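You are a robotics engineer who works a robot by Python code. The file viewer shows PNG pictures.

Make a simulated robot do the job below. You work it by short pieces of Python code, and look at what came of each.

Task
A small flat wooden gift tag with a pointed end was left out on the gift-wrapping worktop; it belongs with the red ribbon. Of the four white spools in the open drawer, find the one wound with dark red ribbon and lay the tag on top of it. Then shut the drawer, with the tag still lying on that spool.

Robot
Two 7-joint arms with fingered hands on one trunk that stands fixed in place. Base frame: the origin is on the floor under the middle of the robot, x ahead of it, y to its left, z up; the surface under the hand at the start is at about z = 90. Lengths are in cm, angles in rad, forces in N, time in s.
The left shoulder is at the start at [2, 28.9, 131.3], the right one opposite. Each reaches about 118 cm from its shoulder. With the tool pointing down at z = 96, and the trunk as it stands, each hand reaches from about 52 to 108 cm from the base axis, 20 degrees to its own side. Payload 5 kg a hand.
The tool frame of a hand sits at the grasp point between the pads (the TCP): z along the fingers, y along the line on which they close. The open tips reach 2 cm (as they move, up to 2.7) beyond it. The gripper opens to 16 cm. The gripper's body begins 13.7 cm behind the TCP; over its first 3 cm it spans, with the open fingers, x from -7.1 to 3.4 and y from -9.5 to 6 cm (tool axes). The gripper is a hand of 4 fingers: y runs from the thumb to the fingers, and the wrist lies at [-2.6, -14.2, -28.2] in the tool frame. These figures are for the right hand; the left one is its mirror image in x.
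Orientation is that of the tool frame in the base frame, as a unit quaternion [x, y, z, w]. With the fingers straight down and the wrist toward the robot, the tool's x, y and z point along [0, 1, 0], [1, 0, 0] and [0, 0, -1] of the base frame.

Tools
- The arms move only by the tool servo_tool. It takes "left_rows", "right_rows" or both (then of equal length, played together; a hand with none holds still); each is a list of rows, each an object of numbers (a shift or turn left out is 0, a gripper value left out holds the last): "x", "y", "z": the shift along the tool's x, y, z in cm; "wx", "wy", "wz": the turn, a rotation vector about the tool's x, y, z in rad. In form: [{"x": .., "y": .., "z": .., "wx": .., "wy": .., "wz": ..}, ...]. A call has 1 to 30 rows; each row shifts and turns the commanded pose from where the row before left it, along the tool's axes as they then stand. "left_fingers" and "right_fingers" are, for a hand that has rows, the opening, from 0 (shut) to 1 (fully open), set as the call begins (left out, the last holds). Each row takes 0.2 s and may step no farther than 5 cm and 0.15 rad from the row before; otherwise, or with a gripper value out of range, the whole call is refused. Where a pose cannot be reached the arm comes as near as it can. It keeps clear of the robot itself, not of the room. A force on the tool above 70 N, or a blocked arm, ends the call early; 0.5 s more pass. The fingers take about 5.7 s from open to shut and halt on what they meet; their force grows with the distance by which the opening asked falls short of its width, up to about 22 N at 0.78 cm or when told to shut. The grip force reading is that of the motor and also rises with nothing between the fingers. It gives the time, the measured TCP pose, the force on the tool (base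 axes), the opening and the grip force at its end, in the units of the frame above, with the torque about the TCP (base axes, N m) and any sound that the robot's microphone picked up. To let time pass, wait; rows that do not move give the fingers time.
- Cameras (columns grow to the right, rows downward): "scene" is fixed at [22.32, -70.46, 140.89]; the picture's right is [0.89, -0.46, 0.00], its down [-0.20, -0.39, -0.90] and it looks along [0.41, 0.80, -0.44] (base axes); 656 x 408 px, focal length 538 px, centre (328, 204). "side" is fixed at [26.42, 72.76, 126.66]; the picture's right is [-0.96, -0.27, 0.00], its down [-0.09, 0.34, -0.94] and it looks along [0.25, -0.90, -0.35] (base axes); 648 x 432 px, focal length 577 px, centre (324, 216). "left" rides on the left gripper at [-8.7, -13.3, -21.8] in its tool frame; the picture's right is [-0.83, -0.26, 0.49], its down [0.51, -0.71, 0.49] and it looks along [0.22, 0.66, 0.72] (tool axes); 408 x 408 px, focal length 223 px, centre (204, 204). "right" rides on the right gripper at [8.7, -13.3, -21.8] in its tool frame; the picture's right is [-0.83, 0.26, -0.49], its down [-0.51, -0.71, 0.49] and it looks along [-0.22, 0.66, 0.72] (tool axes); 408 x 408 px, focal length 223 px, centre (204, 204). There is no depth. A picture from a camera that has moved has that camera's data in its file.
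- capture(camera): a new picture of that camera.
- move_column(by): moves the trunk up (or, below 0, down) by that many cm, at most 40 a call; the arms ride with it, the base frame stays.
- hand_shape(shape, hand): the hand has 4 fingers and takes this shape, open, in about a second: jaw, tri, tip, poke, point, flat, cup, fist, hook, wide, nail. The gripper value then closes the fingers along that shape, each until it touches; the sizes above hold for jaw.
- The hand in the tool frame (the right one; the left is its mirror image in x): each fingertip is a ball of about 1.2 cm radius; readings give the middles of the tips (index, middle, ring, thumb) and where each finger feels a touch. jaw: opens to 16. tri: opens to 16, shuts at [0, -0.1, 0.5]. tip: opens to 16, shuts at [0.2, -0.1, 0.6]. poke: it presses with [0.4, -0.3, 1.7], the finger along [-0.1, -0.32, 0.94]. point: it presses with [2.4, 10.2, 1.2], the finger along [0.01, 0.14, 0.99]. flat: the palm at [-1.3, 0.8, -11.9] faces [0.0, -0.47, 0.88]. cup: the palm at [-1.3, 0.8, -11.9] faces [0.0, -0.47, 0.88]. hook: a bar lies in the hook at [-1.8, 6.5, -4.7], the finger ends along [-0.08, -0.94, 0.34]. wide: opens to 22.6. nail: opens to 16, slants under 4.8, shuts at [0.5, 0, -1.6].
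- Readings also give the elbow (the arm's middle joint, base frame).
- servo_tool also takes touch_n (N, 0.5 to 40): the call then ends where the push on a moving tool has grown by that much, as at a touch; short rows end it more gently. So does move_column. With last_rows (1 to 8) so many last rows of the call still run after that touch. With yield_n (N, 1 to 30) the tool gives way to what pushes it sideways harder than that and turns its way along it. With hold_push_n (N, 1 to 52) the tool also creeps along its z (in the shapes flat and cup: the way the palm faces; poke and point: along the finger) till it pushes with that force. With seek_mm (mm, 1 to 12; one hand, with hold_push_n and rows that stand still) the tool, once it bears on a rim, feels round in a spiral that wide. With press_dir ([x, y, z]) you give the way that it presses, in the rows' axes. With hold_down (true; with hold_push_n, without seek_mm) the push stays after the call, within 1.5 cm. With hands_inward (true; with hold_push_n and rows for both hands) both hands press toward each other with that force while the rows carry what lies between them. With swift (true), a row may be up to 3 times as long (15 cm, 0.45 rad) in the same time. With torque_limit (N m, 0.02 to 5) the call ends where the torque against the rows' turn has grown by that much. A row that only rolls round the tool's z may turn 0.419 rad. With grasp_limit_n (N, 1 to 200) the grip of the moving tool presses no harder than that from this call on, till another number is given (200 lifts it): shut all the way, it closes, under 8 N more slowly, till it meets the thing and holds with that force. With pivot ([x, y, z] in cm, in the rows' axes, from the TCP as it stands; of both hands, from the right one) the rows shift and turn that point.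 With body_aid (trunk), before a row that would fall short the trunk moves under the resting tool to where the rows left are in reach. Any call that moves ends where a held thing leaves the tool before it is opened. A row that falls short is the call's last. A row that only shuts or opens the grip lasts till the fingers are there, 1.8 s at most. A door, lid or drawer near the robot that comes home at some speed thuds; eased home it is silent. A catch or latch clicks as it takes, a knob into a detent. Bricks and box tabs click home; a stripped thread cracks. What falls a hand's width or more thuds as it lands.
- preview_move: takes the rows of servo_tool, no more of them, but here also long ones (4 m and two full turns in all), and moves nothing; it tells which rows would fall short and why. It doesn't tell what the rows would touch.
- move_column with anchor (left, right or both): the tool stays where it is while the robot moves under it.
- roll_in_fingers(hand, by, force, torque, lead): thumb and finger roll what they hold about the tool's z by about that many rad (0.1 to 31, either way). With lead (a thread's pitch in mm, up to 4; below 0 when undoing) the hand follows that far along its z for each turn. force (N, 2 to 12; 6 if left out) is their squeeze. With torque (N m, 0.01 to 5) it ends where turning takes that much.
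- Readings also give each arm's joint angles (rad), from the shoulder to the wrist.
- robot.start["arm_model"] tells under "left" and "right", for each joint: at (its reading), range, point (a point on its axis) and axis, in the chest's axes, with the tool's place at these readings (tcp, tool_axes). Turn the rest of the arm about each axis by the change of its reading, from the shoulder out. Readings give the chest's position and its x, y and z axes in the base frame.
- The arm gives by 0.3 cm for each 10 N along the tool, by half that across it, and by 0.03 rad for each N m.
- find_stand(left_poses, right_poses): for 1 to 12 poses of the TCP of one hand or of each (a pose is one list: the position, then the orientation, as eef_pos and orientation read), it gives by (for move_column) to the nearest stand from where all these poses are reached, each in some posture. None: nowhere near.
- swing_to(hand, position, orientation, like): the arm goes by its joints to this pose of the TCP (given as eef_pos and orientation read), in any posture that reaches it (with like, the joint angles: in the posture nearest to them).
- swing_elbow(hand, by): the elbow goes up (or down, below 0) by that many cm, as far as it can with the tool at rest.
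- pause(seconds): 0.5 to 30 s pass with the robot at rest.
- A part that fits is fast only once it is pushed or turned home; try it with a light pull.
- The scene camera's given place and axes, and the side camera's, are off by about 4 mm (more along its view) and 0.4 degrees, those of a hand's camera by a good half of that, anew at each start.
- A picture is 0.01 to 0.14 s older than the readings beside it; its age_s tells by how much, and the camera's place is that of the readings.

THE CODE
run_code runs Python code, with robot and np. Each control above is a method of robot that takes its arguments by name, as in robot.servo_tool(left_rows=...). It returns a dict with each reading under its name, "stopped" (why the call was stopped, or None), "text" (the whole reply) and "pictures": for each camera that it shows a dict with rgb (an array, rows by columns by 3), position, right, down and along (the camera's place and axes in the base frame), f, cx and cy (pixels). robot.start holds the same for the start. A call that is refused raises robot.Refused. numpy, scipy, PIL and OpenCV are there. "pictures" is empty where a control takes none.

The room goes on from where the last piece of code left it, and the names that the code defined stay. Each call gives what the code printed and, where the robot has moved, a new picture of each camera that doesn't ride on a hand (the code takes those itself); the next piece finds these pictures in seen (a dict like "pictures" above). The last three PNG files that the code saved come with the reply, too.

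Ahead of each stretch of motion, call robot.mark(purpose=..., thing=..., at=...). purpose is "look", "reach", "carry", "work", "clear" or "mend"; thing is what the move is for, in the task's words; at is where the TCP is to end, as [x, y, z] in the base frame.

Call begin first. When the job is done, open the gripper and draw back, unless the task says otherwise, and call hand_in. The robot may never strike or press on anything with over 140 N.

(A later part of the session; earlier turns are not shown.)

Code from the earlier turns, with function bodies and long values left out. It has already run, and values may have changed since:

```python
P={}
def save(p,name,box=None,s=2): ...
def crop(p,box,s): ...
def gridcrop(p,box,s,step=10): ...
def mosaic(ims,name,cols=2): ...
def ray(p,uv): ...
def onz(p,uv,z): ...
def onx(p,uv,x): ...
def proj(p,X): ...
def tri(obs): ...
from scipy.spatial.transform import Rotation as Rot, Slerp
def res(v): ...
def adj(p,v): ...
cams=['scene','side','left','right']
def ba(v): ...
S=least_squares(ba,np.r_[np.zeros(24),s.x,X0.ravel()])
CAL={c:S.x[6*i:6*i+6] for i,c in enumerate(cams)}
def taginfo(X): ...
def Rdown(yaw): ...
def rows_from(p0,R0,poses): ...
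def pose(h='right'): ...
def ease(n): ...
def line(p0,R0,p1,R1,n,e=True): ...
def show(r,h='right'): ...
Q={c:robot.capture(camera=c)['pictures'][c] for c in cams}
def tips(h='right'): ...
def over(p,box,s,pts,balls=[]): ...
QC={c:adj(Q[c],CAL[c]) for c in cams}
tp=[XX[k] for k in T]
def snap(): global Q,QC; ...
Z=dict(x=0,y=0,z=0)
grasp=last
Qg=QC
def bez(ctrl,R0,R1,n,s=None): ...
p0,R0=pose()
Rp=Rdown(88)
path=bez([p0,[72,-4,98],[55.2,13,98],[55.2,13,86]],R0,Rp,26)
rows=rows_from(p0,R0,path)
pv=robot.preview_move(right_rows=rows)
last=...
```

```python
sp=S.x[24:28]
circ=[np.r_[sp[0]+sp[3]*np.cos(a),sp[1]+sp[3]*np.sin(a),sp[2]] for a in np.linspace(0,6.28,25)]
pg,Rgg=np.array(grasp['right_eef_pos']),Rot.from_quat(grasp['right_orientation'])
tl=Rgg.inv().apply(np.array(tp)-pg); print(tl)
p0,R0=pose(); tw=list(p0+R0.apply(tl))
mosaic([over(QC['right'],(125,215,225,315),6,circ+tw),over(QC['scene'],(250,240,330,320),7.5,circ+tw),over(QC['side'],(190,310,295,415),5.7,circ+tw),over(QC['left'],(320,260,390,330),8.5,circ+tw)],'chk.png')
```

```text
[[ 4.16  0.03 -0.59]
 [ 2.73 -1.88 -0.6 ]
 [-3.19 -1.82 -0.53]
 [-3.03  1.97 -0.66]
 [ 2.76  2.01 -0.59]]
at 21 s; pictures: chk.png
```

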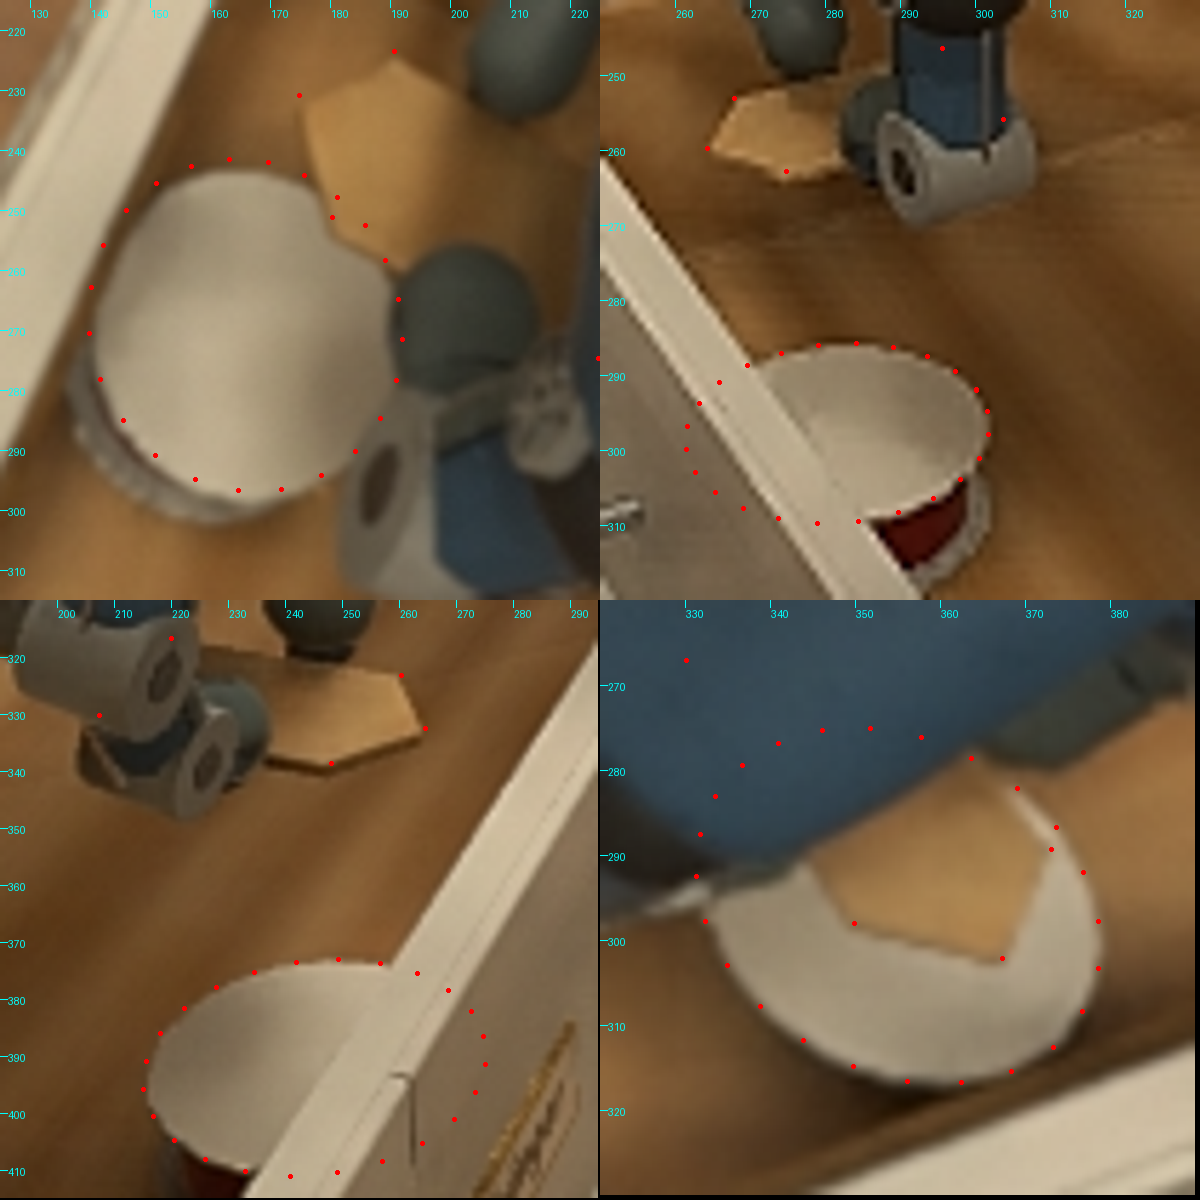

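```python
p0,R0=pose()
robot.mark(purpose='carry',thing='wooden gift tag',at=[54.7,13.1,76.6])
path=bez([p0,[54.7,13.1,83],[54.7,13.1,81],[54.7,13.1,77.6]],R0,Rp,17,s=np.arange(1,18)/17)
path+=[(np.array([54.7,13.1,z]),Rp) for z in np.arange(77.35,76.0,-0.15)]
last=robot.servo_tool(right_rows=rows_from(p0,R0,path),touch_n=2); show(last)
snap()
mosaic([over(QC['right'],(150,195,250,295),6,[]),over(QC['scene'],(250,250,330,330),7.5,[]),over(QC['side'],(190,327,295,432),5.7,[]),over(QC['left'],(320,260,390,330),8.5,[])],'chk.png')
```

```text
stopped stopped in row 24 (right hand): the force on the tool changed by as much as was asked; the commanded pose now lies on the row's line, as far along as the tool got
t: 26.2
right_eef_pos: [54.82, 13.07, 76.73]
right_orientation: [0.015, 1.0, 0.002, 0.0]
right_contact_force: [0.0, 0.2, -0.4]
right_torque: [0.03, 0.0, 0.01]
right_grip_width: 3.16
right_finger_force: 4.7
right_shape: nail
right_fingertips: [[0.46, 2.81, -1.53], [-1.66, -0.43, -8.94], [-4.54, -0.81, -10.11], [0.31, -3.02, -1.83]]
right_touch: [[-0.14, 2.02, -0.47], -, -, [-0.29, -1.99, -0.47]]
right_joint angles: [1.7, 0.061, 0.747, 1.559, -0.654, -0.161, -0.859]
right_elbow: [46.74, -29.2, 134.39]
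right joints allow a turn about the tool's z of: [3.491, -1.745]
trunk travel left (down, up): [-31.5, 37.5]
chest position: [0.94, 0.23, 131.13]
chest axes: [[1.0, 0.0, -0.0071], [0.0, 1.0, -0.0016], [0.0071, 0.0016, 1.0]]
stopped in row 24 (right hand): the force on the tool changed by as much as was asked; the commanded pose now lies on the row's line, as far along as the tool got
at 26 s; pictures: scene, side, chk.png
```

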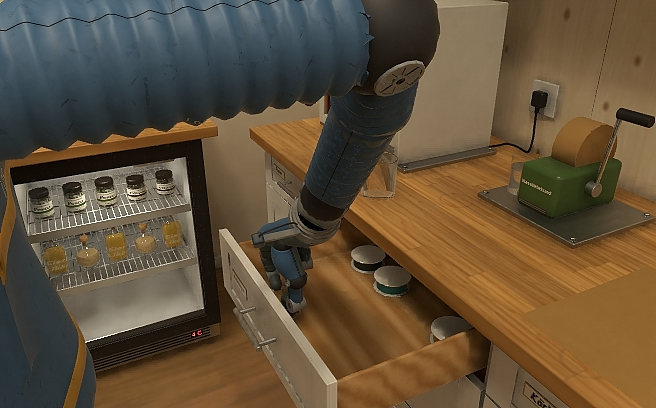

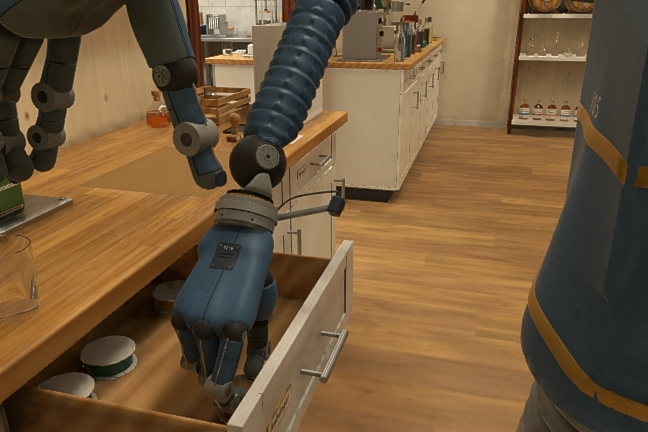

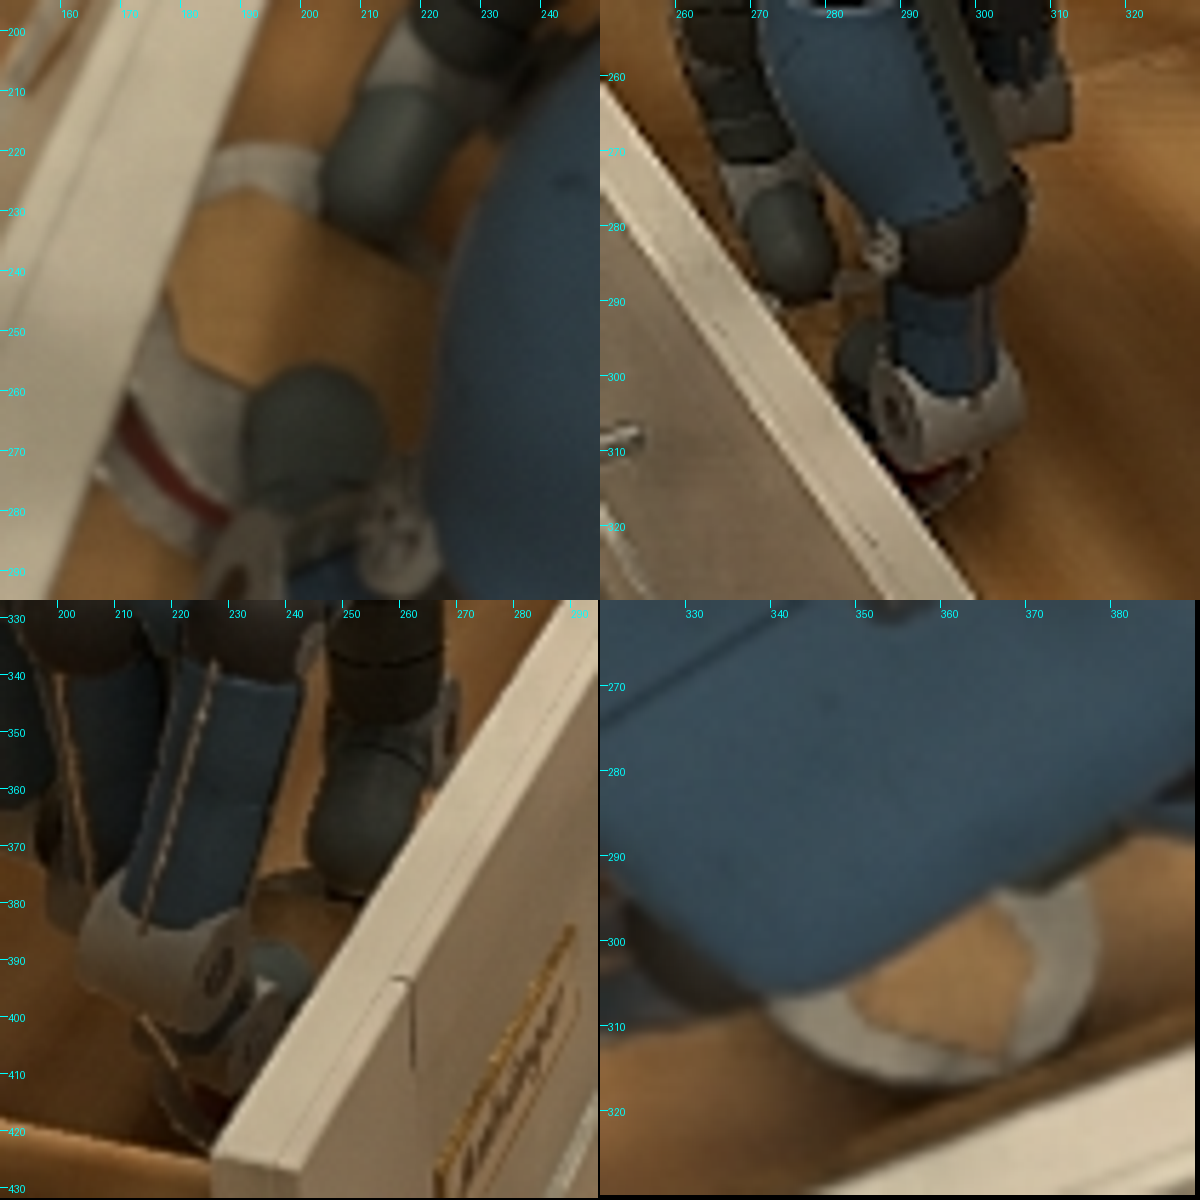

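```python
PC={c:adj(P[c],CAL[c]) for c in cams}
print('edge',[onz(PC['scene'],uv,90) for uv in [(250,130),(500,327)]], [onz(PC['side'],uv,90) for uv in [(0,373),(230,200)]])
def Rt(yaw,tilt):
    return Rot.from_euler('z',yaw,degrees=True)*Rot.from_euler('y',-tilt,degrees=True)*Rdown(0)
p0,R0=pose()
for yaw,tilt in [(0,0),(0,-15),(15,0),(15,-10),(30,0),(30,-10),(45,0),(45,10)]:
    R=Rt(yaw,tilt); c=np.array([-2 if yaw==0 else -6,6.5,-6])
    a=np.array([41.5,4.5,79.1])-R.apply(c); b=np.array([72,4.5,79.1])-R.apply(c)
    pv=robot.preview_move(right_rows=rows_from(p0,R0,[(p0+[0,0,15],R0),(np.r_[a[:2],90],R),(a,R),((a+b)/2,R),(b,R)]))
    print(yaw,tilt,a,pv['text'].split('right fingertips')[0])
mosaic([gridcrop(P['scene'],(470,320,560,408),7),gridcrop(P['side'],(195,180,295,270),6.5),gridcrop(Qg['side'],(85,110,200,225),5.5),gridcrop(Qg['scene'],(470,170,590,290),5.3)],'chk.png')
```

```text
edge [array([72.34, 79.81, 90.  ]), array([ 73.39, -25.46,  90.  ])] [array([72.99, 33.19, 90.  ]), array([ 73.05, -24.92,  90.  ])]
0 0 [35.   6.5 73.1] right hand would fall short: row 2, 3, 4 (row 2: the arm would meet the robot's body; short by 3.2 cm and 0.244 rad; another posture of the arm reaches the last pose; with body_aid the robot looks for a place from which the rows are in reach)

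0 -15 [33.67  6.5  74.99] every row is in reach

15 0 [33.67  8.61 73.1 ] right hand would fall short: row 2, 3, 4 (row 2: the arm would meet the robot's body; short by 3.0 cm and 0.175 rad; another posture of the arm reaches the last pose; with body_aid the robot looks for a place from which the rows are in reach)

15 -10 [32.76  8.37 74.32] right hand would fall short: row 3 (row 3: the arm would meet the robot's body; short by 13.4 cm and 0.0 rad; another posture of the arm reaches the last pose; with body_aid the robot looks for a place from which the rows are in reach)

30 0 [32.87  6.45 73.1 ] right hand would fall short: row 2, 3, 4 (row 2: the arm would meet the robot's body; short by 5.9 cm and 0.262 rad; another posture of the arm reaches the last pose; with body_aid the robot looks for a place from which the rows are in reach)

30 -10 [32.05  5.97 74.32] right hand would fall short: row 2, 3 (row 2: the arm would meet the robot's body; short by 3.3 cm and 0.14 rad; another posture of the arm reaches the last pose; with body_aid the robot looks for a place from which the rows are in reach)

45 0 [32.66  4.15 73.1 ] right hand would fall short: row 2, 3, 4 (row 2: the arm would meet the robot's body; short by 5.6 cm and 0.175 rad; another posture of the arm reaches the last pose; with body_aid the robot looks for a place from which the rows are in reach)

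45 10 [33.47  4.95 72.06] right hand would fall short: row 2, 3, 4 (row 2: the arm would meet the robot's body; short by 6.1 cm and 0.192 rad; another posture of the arm reaches the last pose; with body_aid the robot looks for a place from which the rows are in reach)
at 26 s; pictures: scene, side, chk.png
```

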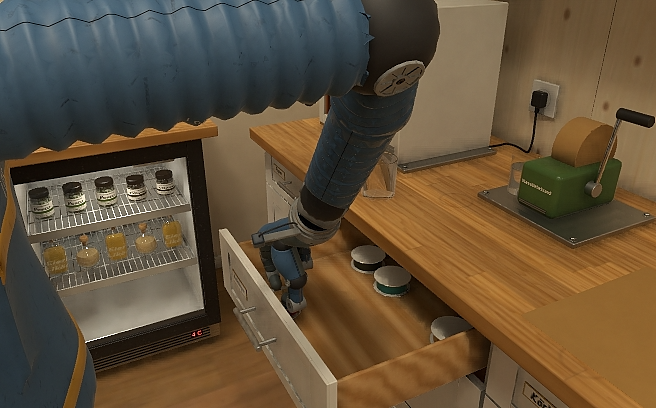

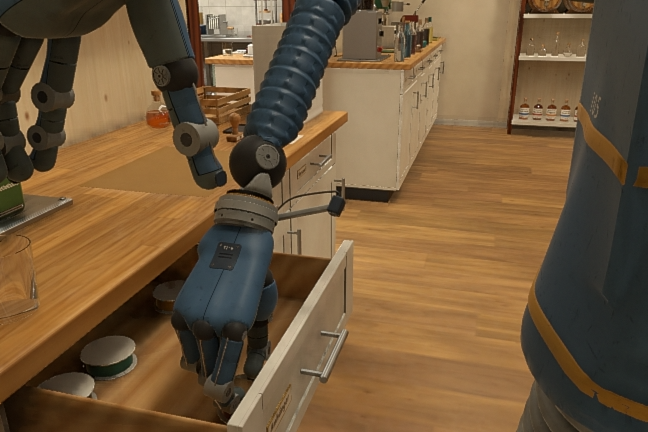

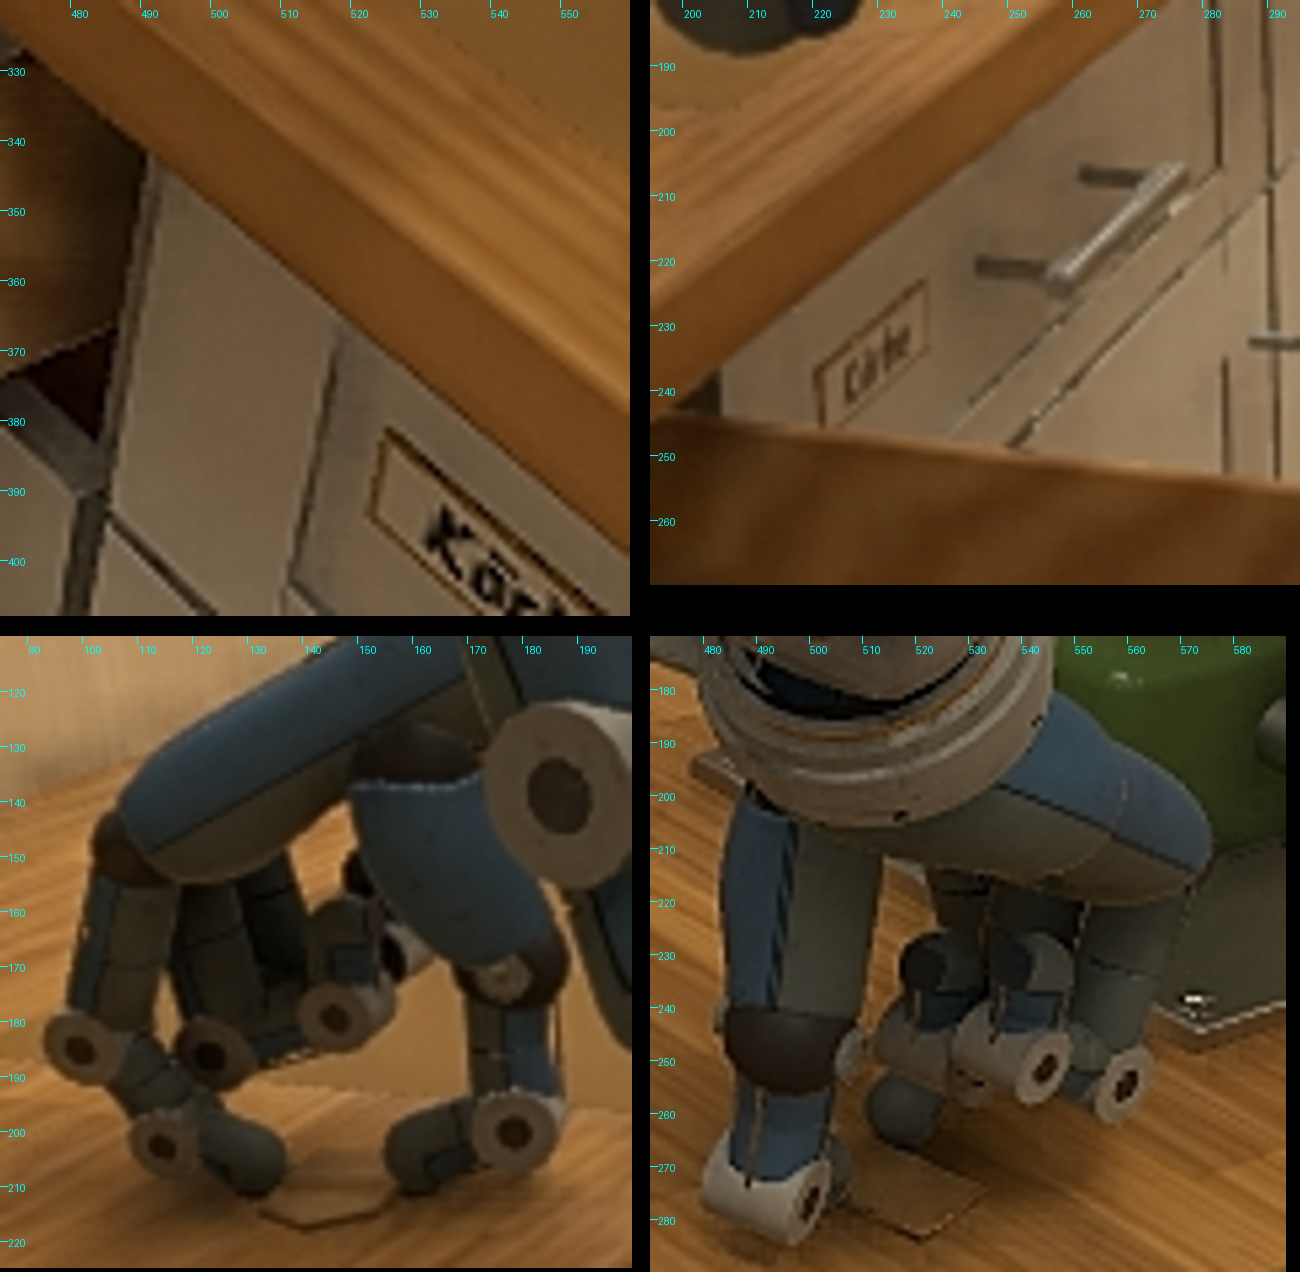

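```python
def ony(p,uv,y):
    o,d=ray(p,uv); return o+d*(y-o[1])/d[1]
print('nb handle',onz(PC['side'],(258,223.7),79.1),onz(PC['side'],(275.8,206.5),79.1),'post',onz(PC['side'],(245.3,220.7),79.05))
print('nb corner',ony(PC['scene'],(485.5,393),-20.9),ony(PC['scene'],(481,391),-20.6),ony(PC['side'],(206,240),-20.9))
print('worktop under edge',onx(PC['scene'],(491,341.5),73.1),onx(PC['side'],(206,236),73.1))
p0,R0=pose()
for yaw,roll in [(88,0),(88,15),(88,25),(75,15),(75,25),(60,10),(100,20)]:
    R=Rot.from_euler('y',-roll,degrees=True)*Rdown(yaw); c=np.array([-6.5,4,-6.5])
    a=np.array([41.0,4.5,79.1])-R.apply(c); b=np.array([72,4.5,79.1])-R.apply(c)
    pv=robot.preview_move(right_rows=rows_from(p0,R0,[(p0+[0,0,13],R0),(np.r_[a[:2],89],R),(a,R),((a+b)/2,R),(b,R)]))
    print(yaw,roll,a,pv['text'].split('right fingertips')[0])
mosaic([gridcrop(Q['side'],(150,180,300,432),4),gridcrop(Q['scene'],(230,180,360,330),6)],'chk.png')
```

```text
nb handle [ 73.83 -40.44  79.1 ] [ 73.97 -52.49  79.1 ] post [ 77.41 -41.53  79.05]
nb corner [ 77.8  -20.9   70.85] [ 76.97 -20.6   71.43] [ 76.77 -20.9   82.7 ]
worktop under edge [ 73.1  -24.5   86.68] [ 73.1  -14.16  86.66]
88 0 [34.36  0.73 72.6 ] every row is in reach

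88 15 [36.27  0.73 71.1 ] every row is in reach

88 25 [37.73  0.73 70.4 ] every row is in reach

75 15 [35.62  2.32 70.93] right hand would fall short: row 2, 3 (row 2: the arm would meet the robot's body; short by 1.6 cm and 0.017 rad; another posture of the arm reaches the last pose; with body_aid the robot looks for a place from which the rows are in reach)

75 25 [37.12  2.32 70.12] right hand would fall short: row 2 (row 2: the arm would meet the robot's body; short by 2.0 cm and 0.052 rad; another posture of the arm reaches the last pose; with body_aid the robot looks for a place from which the rows are in reach)

60 10 [34.62  4.29 71.37] right hand would fall short: row 2, 3 (row 2: the arm would meet the robot's body; short by 4.3 cm and 0.105 rad; another posture of the arm reaches the last pose; with body_aid the robot looks for a place from which the rows are in reach)

100 20 [37.86 -0.57 71.04] every row is in reach
at 26 s; pictures: scene, side, chk.png
```

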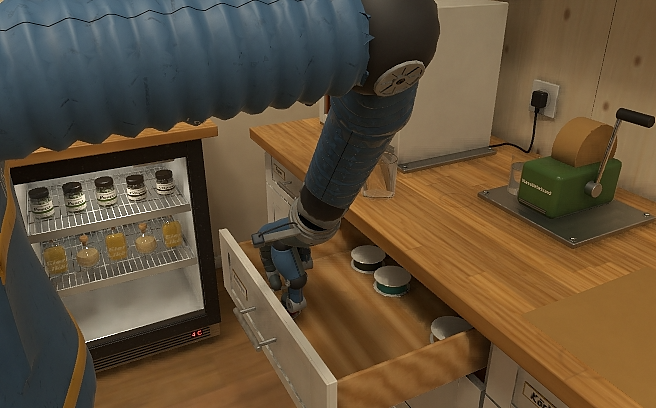

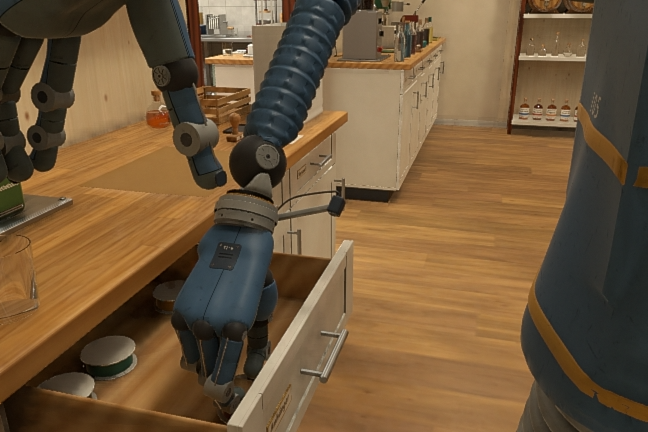

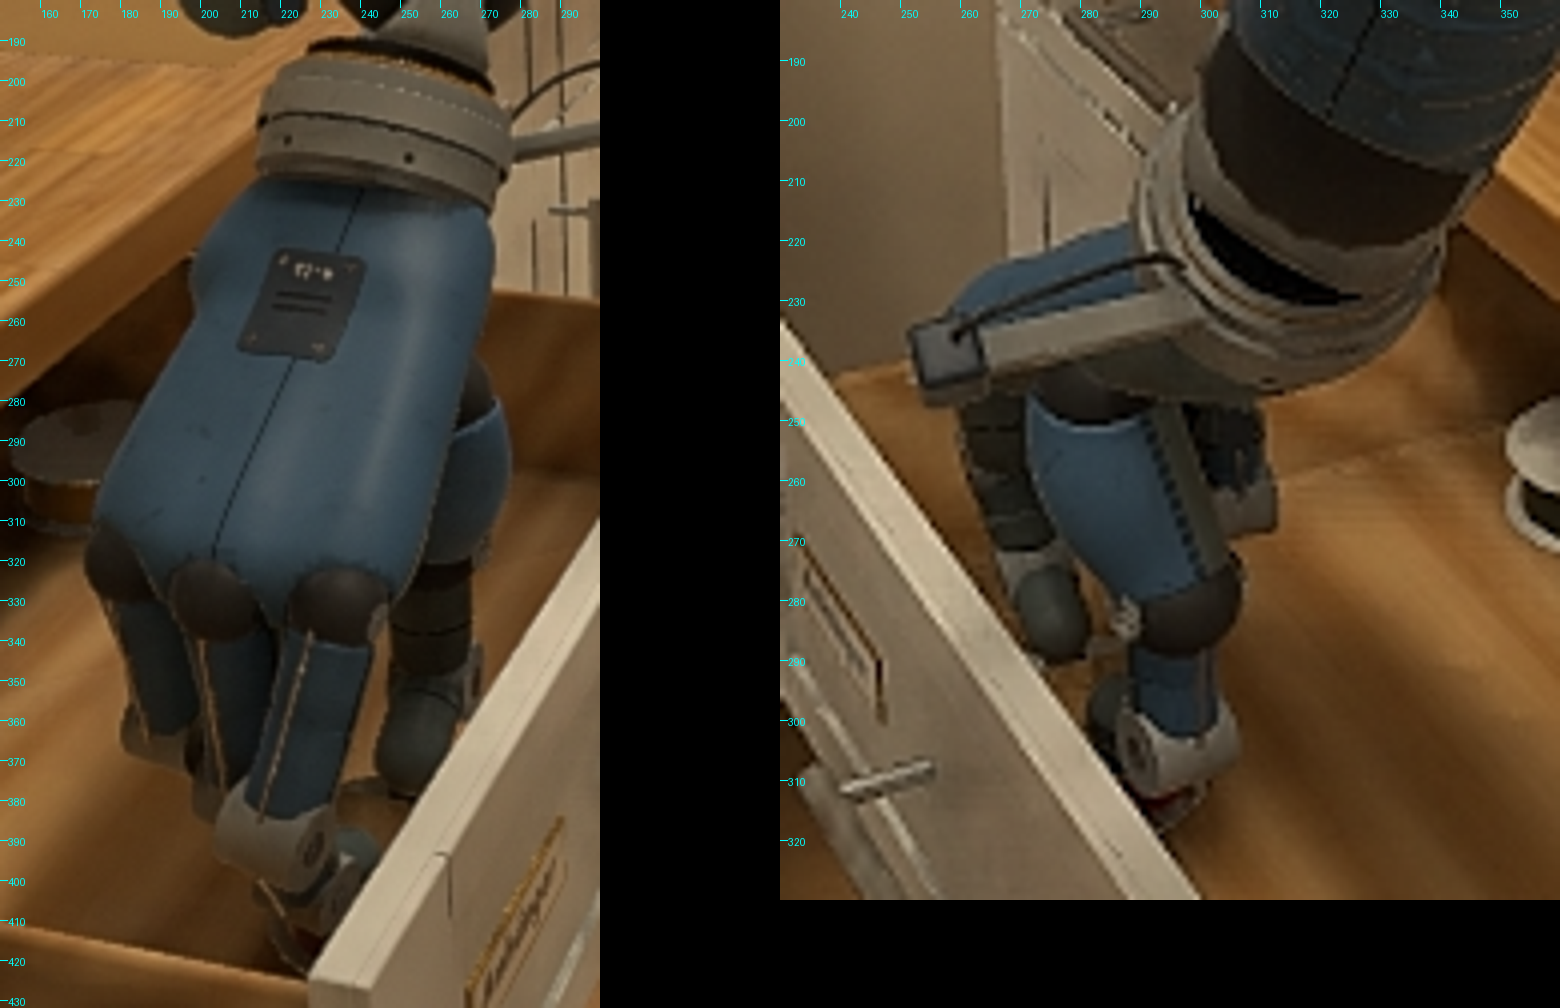

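```python
robot.mark(purpose='clear',thing='wooden gift tag',at=[54.8,13.1,85.0])
last=robot.servo_tool(right_rows=[Z]*2,right_fingers=0.3); show(last)
if last['right_grip_width']>4.4:
    p0,R0=pose()
    last=robot.servo_tool(right_rows=rows_from(p0,R0,line(p0,R0,np.r_[p0[:2],85.0],R0,7))); show(last)
snap()
mosaic([over(QC['right'],(125,215,225,315),6,[]),over(QC['scene'],(250,250,330,330),7.5,[]),over(QC['side'],(190,327,295,432),5.7,[]),over(QC['left'],(320,260,390,330),8.5,[])],'chk.png')
mosaic([gridcrop(Q['side'],(150,200,290,360),5.5),gridcrop(Q['scene'],(240,170,340,290),7.3)],'hand.png')
```

```text
stopped None
t: 27.8
right_eef_pos: [54.81, 13.08, 76.77]
right_orientation: [0.015, 1.0, 0.002, 0.0]
right_contact_force: [-0.9, 0.6, 0.7]
right_mean force: [-0.11, -0.33, 0.32]
right_torque: [0.01, -0.01, 0.01]
right_grip_width: 4.84
right_finger_force: 0.0
right_shape: nail
right_fingertips: [[0.45, 3.86, -1.4], [-1.55, -0.58, -7.46], [-4.51, -1.19, -8.63], [0.31, -3.84, -1.84]]
right_touch: [[0.95, 3.27, -0.11], -, -, -]
right_joint angles: [1.7, 0.061, 0.749, 1.559, -0.654, -0.161, -0.86]
right_elbow: [46.74, -29.2, 134.39]
right joints allow a turn about the tool's z of: [3.491, -1.745]
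trunk travel left (down, up): [-31.5, 37.5]
chest position: [0.92, 0.22, 131.14]
chest axes: [[1.0, 0.0, -0.0069], [0.0, 1.0, -0.0015], [0.0069, 0.0015, 1.0]]
stopped None
t: 29.6
right_eef_pos: [54.81, 13.07, 85.01]
right_orientation: [0.014, 1.0, -0.001, 0.0]
right_contact_force: [-0.2, -1.6, -0.4]
right_torque: [0.01, -0.02, 0.03]
right_grip_width: 4.84
right_finger_force: 0.1
right_shape: nail
right_fingertips: [[0.39, 3.72, -1.48], [-1.55, -0.58, -7.46], [-4.51, -1.19, -8.63], [0.31, -3.84, -1.84]]
right_joint angles: [1.855, 0.084, 0.773, 1.653, -0.616, -0.213, -0.812]
right_elbow: [45.52, -29.98, 141.72]
right joints allow a turn about the tool's z of: [2.443, -1.92]
trunk travel left (down, up): [-31.5, 37.5]
chest position: [0.91, 0.22, 131.14]
chest axes: [[1.0, 0.0, -0.0069], [0.0, 1.0, -0.0015], [0.0069, 0.0015, 1.0]]
at 30 s; pictures: scene, side, chk.png, hand.png
```

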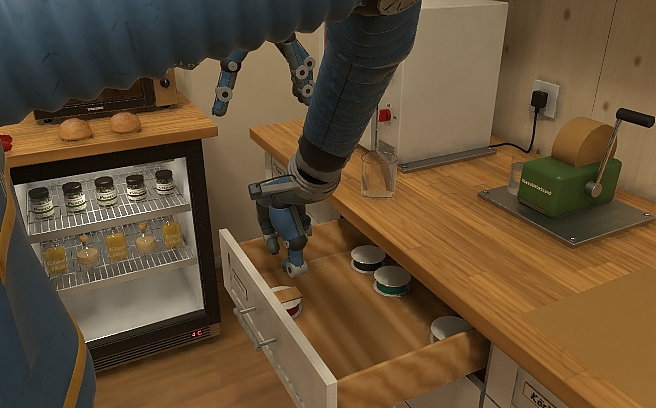

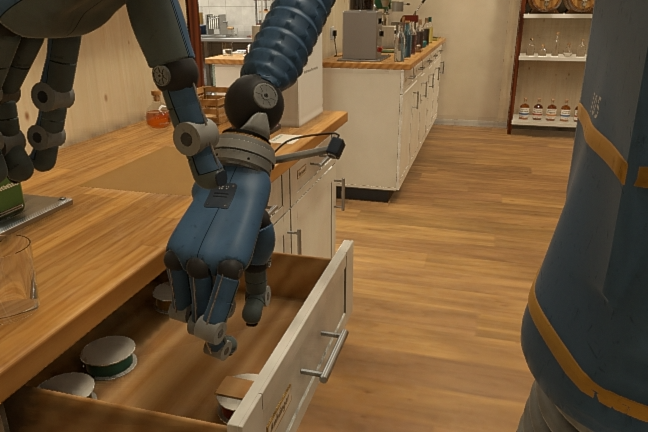

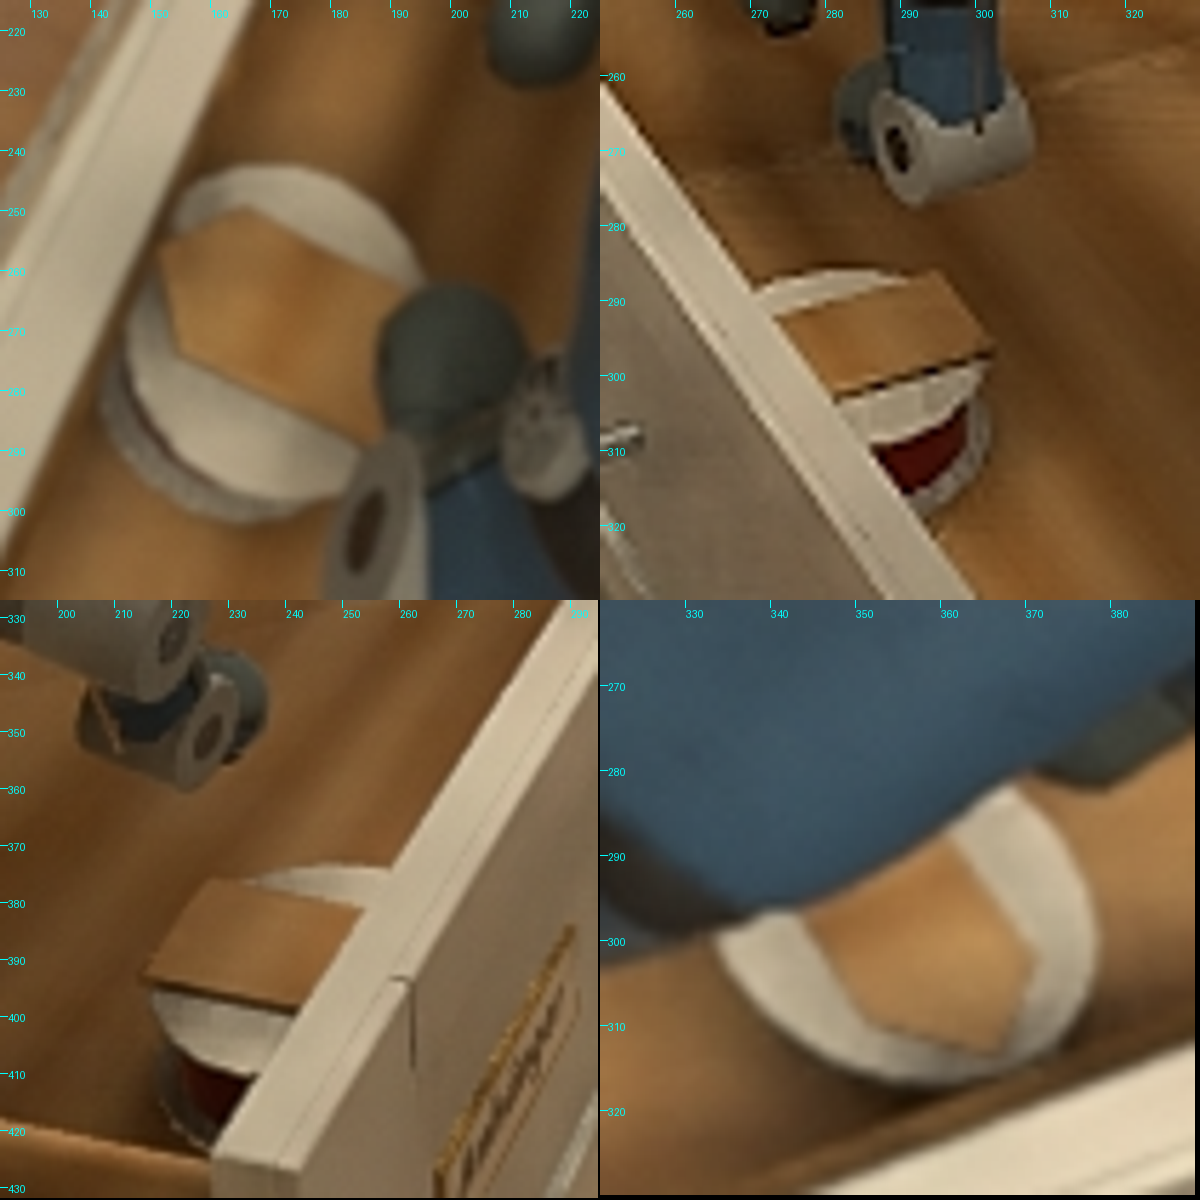

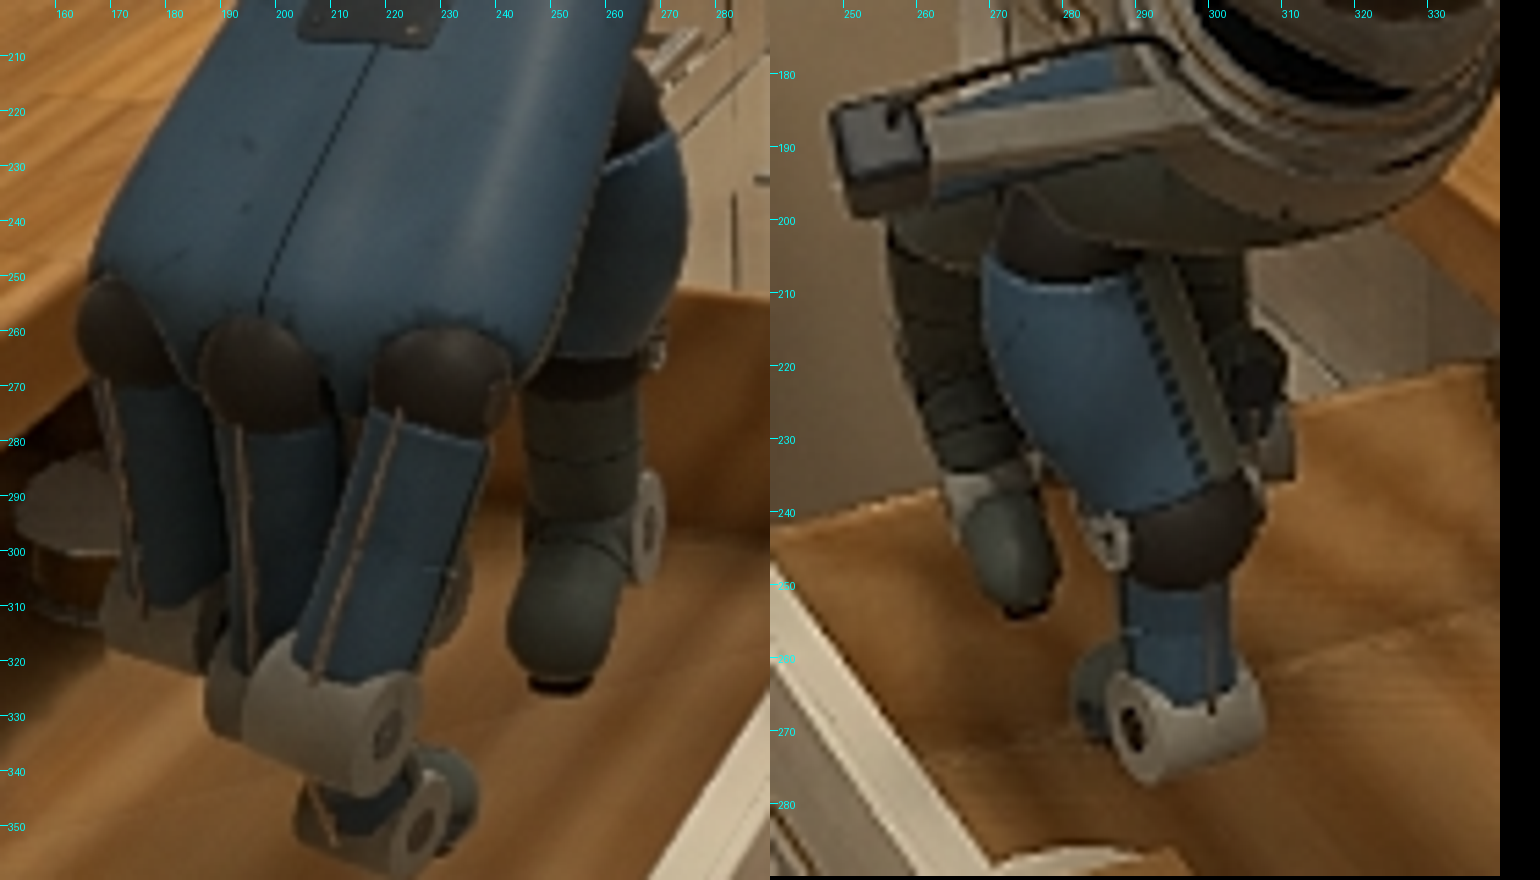

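```python
p0,R0=pose()
def totool(X): return R0.inv().apply(X-p0)
for y in (17,18,19):
    print(y,'MCP',totool(ony(QC['side'],(173,261),y)),'PIP',totool(ony(QC['side'],(180,312),y)))
def intool(p,pp,RR):
    q=dict(p); q['position']=RR.inv().apply(p['position']-pp)
    for k in ('right','down','along'): q[k]=RR.inv().apply(p[k])
    return q
print(tri([(intool(QC['side'],p0,R0),(172,311)),(intool(Qg['scene'],pg,Rgg),(559.7,254.7))]))
# sphere model of the hand
HS=np.array([[.4,3.7,-1.5,1.4],[.3,-3.8,-1.8,1.4],[0,-6.5,-2.3,1.9],[.3,6.2,-2.7,1.7],[-.2,8.2,-6,1.8],[1.5,5.8,-12,1.8],[-2,4.8,-5.2,1.7],[-1.8,-.2,-4.6,1.7],[-4.6,4.8,-5.5,1.7],[-4.5,0,-5.8,1.7],[-4.5,-1.2,-8.6,1.3],[-4.7,5,-11,1.6],[-5,0,-14.5,2],[-5.5,-5,-18,2.5],[-2.6,-10,-23,5.2],[-2.6,-14.2,-28.2,4.5]])
def boxd(X,lo,hi): return np.linalg.norm(np.maximum(np.maximum(np.array(lo)-X,X-np.array(hi)),0),axis=-1)
def clear(q,R,dx=0):
    C=q+R.apply(HS[:,:3]); r=HS[:,3]
    return [float((boxd(C,lo,hi)-r).min().round(1)) for lo,hi in [([47.2+dx,-20.6,71],[49,29.8,86.2]),([43.3+dx,-1.7,78.5],[47.2+dx,10.8,79.7]),([73,-100,86.6],[130,80,90])]]
Rd=Rot.from_euler('y',-22,degrees=True)*Rdown(90)
c=np.array([-6.0,2.5,-7.5])
a=np.array([40.0,4.5,79.1])-Rd.apply(c); print(a)
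path=bez([p0,[54.8,12.5,96],[36,5,96],[35.5,2.5,84],a],R0,Rd,20)
for q,R in path: print(q,clear(q,R))
print('end',clear(a+[33,0,0],Rd,30))
rows=rows_from(p0,R0,path+[(a+[33,0,0],Rd)])
print(robot.preview_move(right_rows=rows)['text'])
```

```text
17 MCP [ -6.19   4.08 -12.2 ] PIP [-5.92  4.09 -5.22]
18 MCP [ -5.54   5.06 -12.73] PIP [-5.28  5.07 -5.88]
19 MCP [ -4.9    6.04 -13.26] PIP [-4.64  6.05 -6.53]
(array([-6.47,  3.99, -5.18]), [[4.5, 0.3], [3.7, 0.1]])
[37.25  2.   69.9 ]
[54.8  13.05 85.31] [3.9, 8.9, 11.8]
[54.73 12.98 86.17] [4.1, 9.5, 12.0]
[54.41 12.78 87.48] [4.4, 10.3, 12.6]
[53.62 12.37 89.05] [4.7, 11.2, 13.9]
[52.22 11.7  90.57] [5.1, 12.0, 15.9]
[50.23 10.76 91.72] [5.6, 12.6, 18.3]
[47.81  9.61 92.29] [6.1, 12.9, 21.0]
[45.19  8.33 92.13] [6.4, 12.5, 23.6]
[42.62  7.   91.17] [6.8, 11.6, 26.0]
[40.37  5.73 89.43] [7.3, 10.3, 27.9]
[38.67  4.64 87.07] [7.2, 8.8, 29.5]
[37.56  3.79 84.35] [6.3, 7.4, 30.6]
[36.96  3.16 81.56] [5.8, 6.4, 31.4]
[36.72  2.72 78.86] [6.0, 5.2, 31.8]
[36.7   2.43 76.38] [6.2, 3.5, 32.2]
[36.81  2.23 74.21] [6.2, 2.5, 32.5]
[36.96  2.12 72.42] [6.2, 2.3, 32.8]
[37.11  2.05 71.06] [6.1, 2.3, 33.0]
[37.21  2.01 70.2 ] [6.1, 2.4, 33.2]
[37.25  2.   69.9 ] [6.0, 2.5, 33.3]
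end [11.0, 0.2, 1.8]
every row is in reach
right fingertips at the last pose, as now bent (base frame): [[69.3, 5.7, 71.0], [68.9, 1.4, 77.3], [71.1, 0.9, 79.5], [69.2, -1.8, 71.3]]
at 30 s; pictures: scene, side
```

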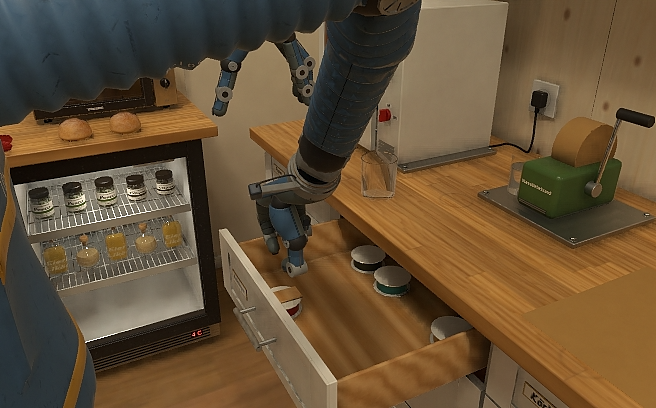

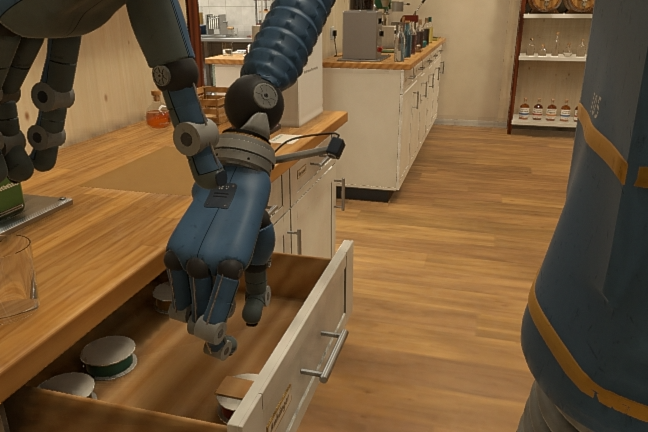

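```python
HS[8]=[-5,5,-5.8,1.7];HS[11]=[-5.3,5.3,-12.8,1.5]
Rd=Rot.from_euler('y',-25,degrees=True)*Rdown(90)
c=np.array([-6.3,3,-8.2])
a=np.array([40.3,4.5,79.1])-Rd.apply(c); print(a)
path=bez([p0,[54.8,12.5,95],[37,5,95],[36.3,2,84],a],R0,Rd,20)
print(np.min([clear(q,R) for q,R in path],axis=0),clear(a+[33,0,0],Rd,30))
rows=rows_from(p0,R0,path)
pv=robot.preview_move(right_rows=rows_from(p0,R0,path+[(a+[34,0,0],Rd)]));print(pv['text'])
if 'every row is in reach' in pv['text']:
    robot.mark(purpose='reach',thing='drawer',at=[float(v) for v in a])
    last=robot.servo_tool(right_rows=rows); show(last)
    snap(); mosaic([gridcrop(Q['side'],(200,220,450,432),3),gridcrop(Q['right'],(100,50,408,358),2.2,20),gridcrop(Q['left'],(280,250,408,408),4),gridcrop(Q['scene'],(130,230,330,408),3.5)],'chk.png')
```

```text
[38.06  1.5  69.01]
[ 3.9  1.5 11.4] [10.2, 0.4, 2.1]
every row is in reach
right fingertips at the last pose, as now bent (base frame): [[71.0, 5.2, 70.1], [70.3, 0.9, 76.3], [72.4, 0.4, 78.7], [71.0, -2.3, 70.4]]
stopped None
t: 34.0
right_eef_pos: [38.02, 1.6, 69.0]
right_orientation: [-0.001, 0.977, 0.001, 0.215]
right_contact_force: [-0.1, -0.4, 0.1]
right_torque: [0.0, 0.0, 0.0]
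right_grip_width: 4.84
right_finger_force: 0.1
right_shape: nail
right_fingertips: [[0.39, 3.72, -1.48], [-1.55, -0.58, -7.46], [-4.51, -1.19, -8.63], [0.31, -3.84, -1.84]]
right_joint angles: [1.674, -0.173, 0.309, 2.161, -0.356, 1.009, -1.319]
right_elbow: [45.78, -20.15, 132.45]
right joints allow a turn about the tool's z of: [2.793, -4.189]
trunk travel left (down, up): [-31.5, 37.5]
chest position: [0.8, 0.12, 131.17]
chest axes: [[1.0, 0.0, -0.006], [0.0, 1.0, -0.0014], [0.006, 0.0014, 1.0]]
at 34 s; pictures: scene, side, chk.png
```

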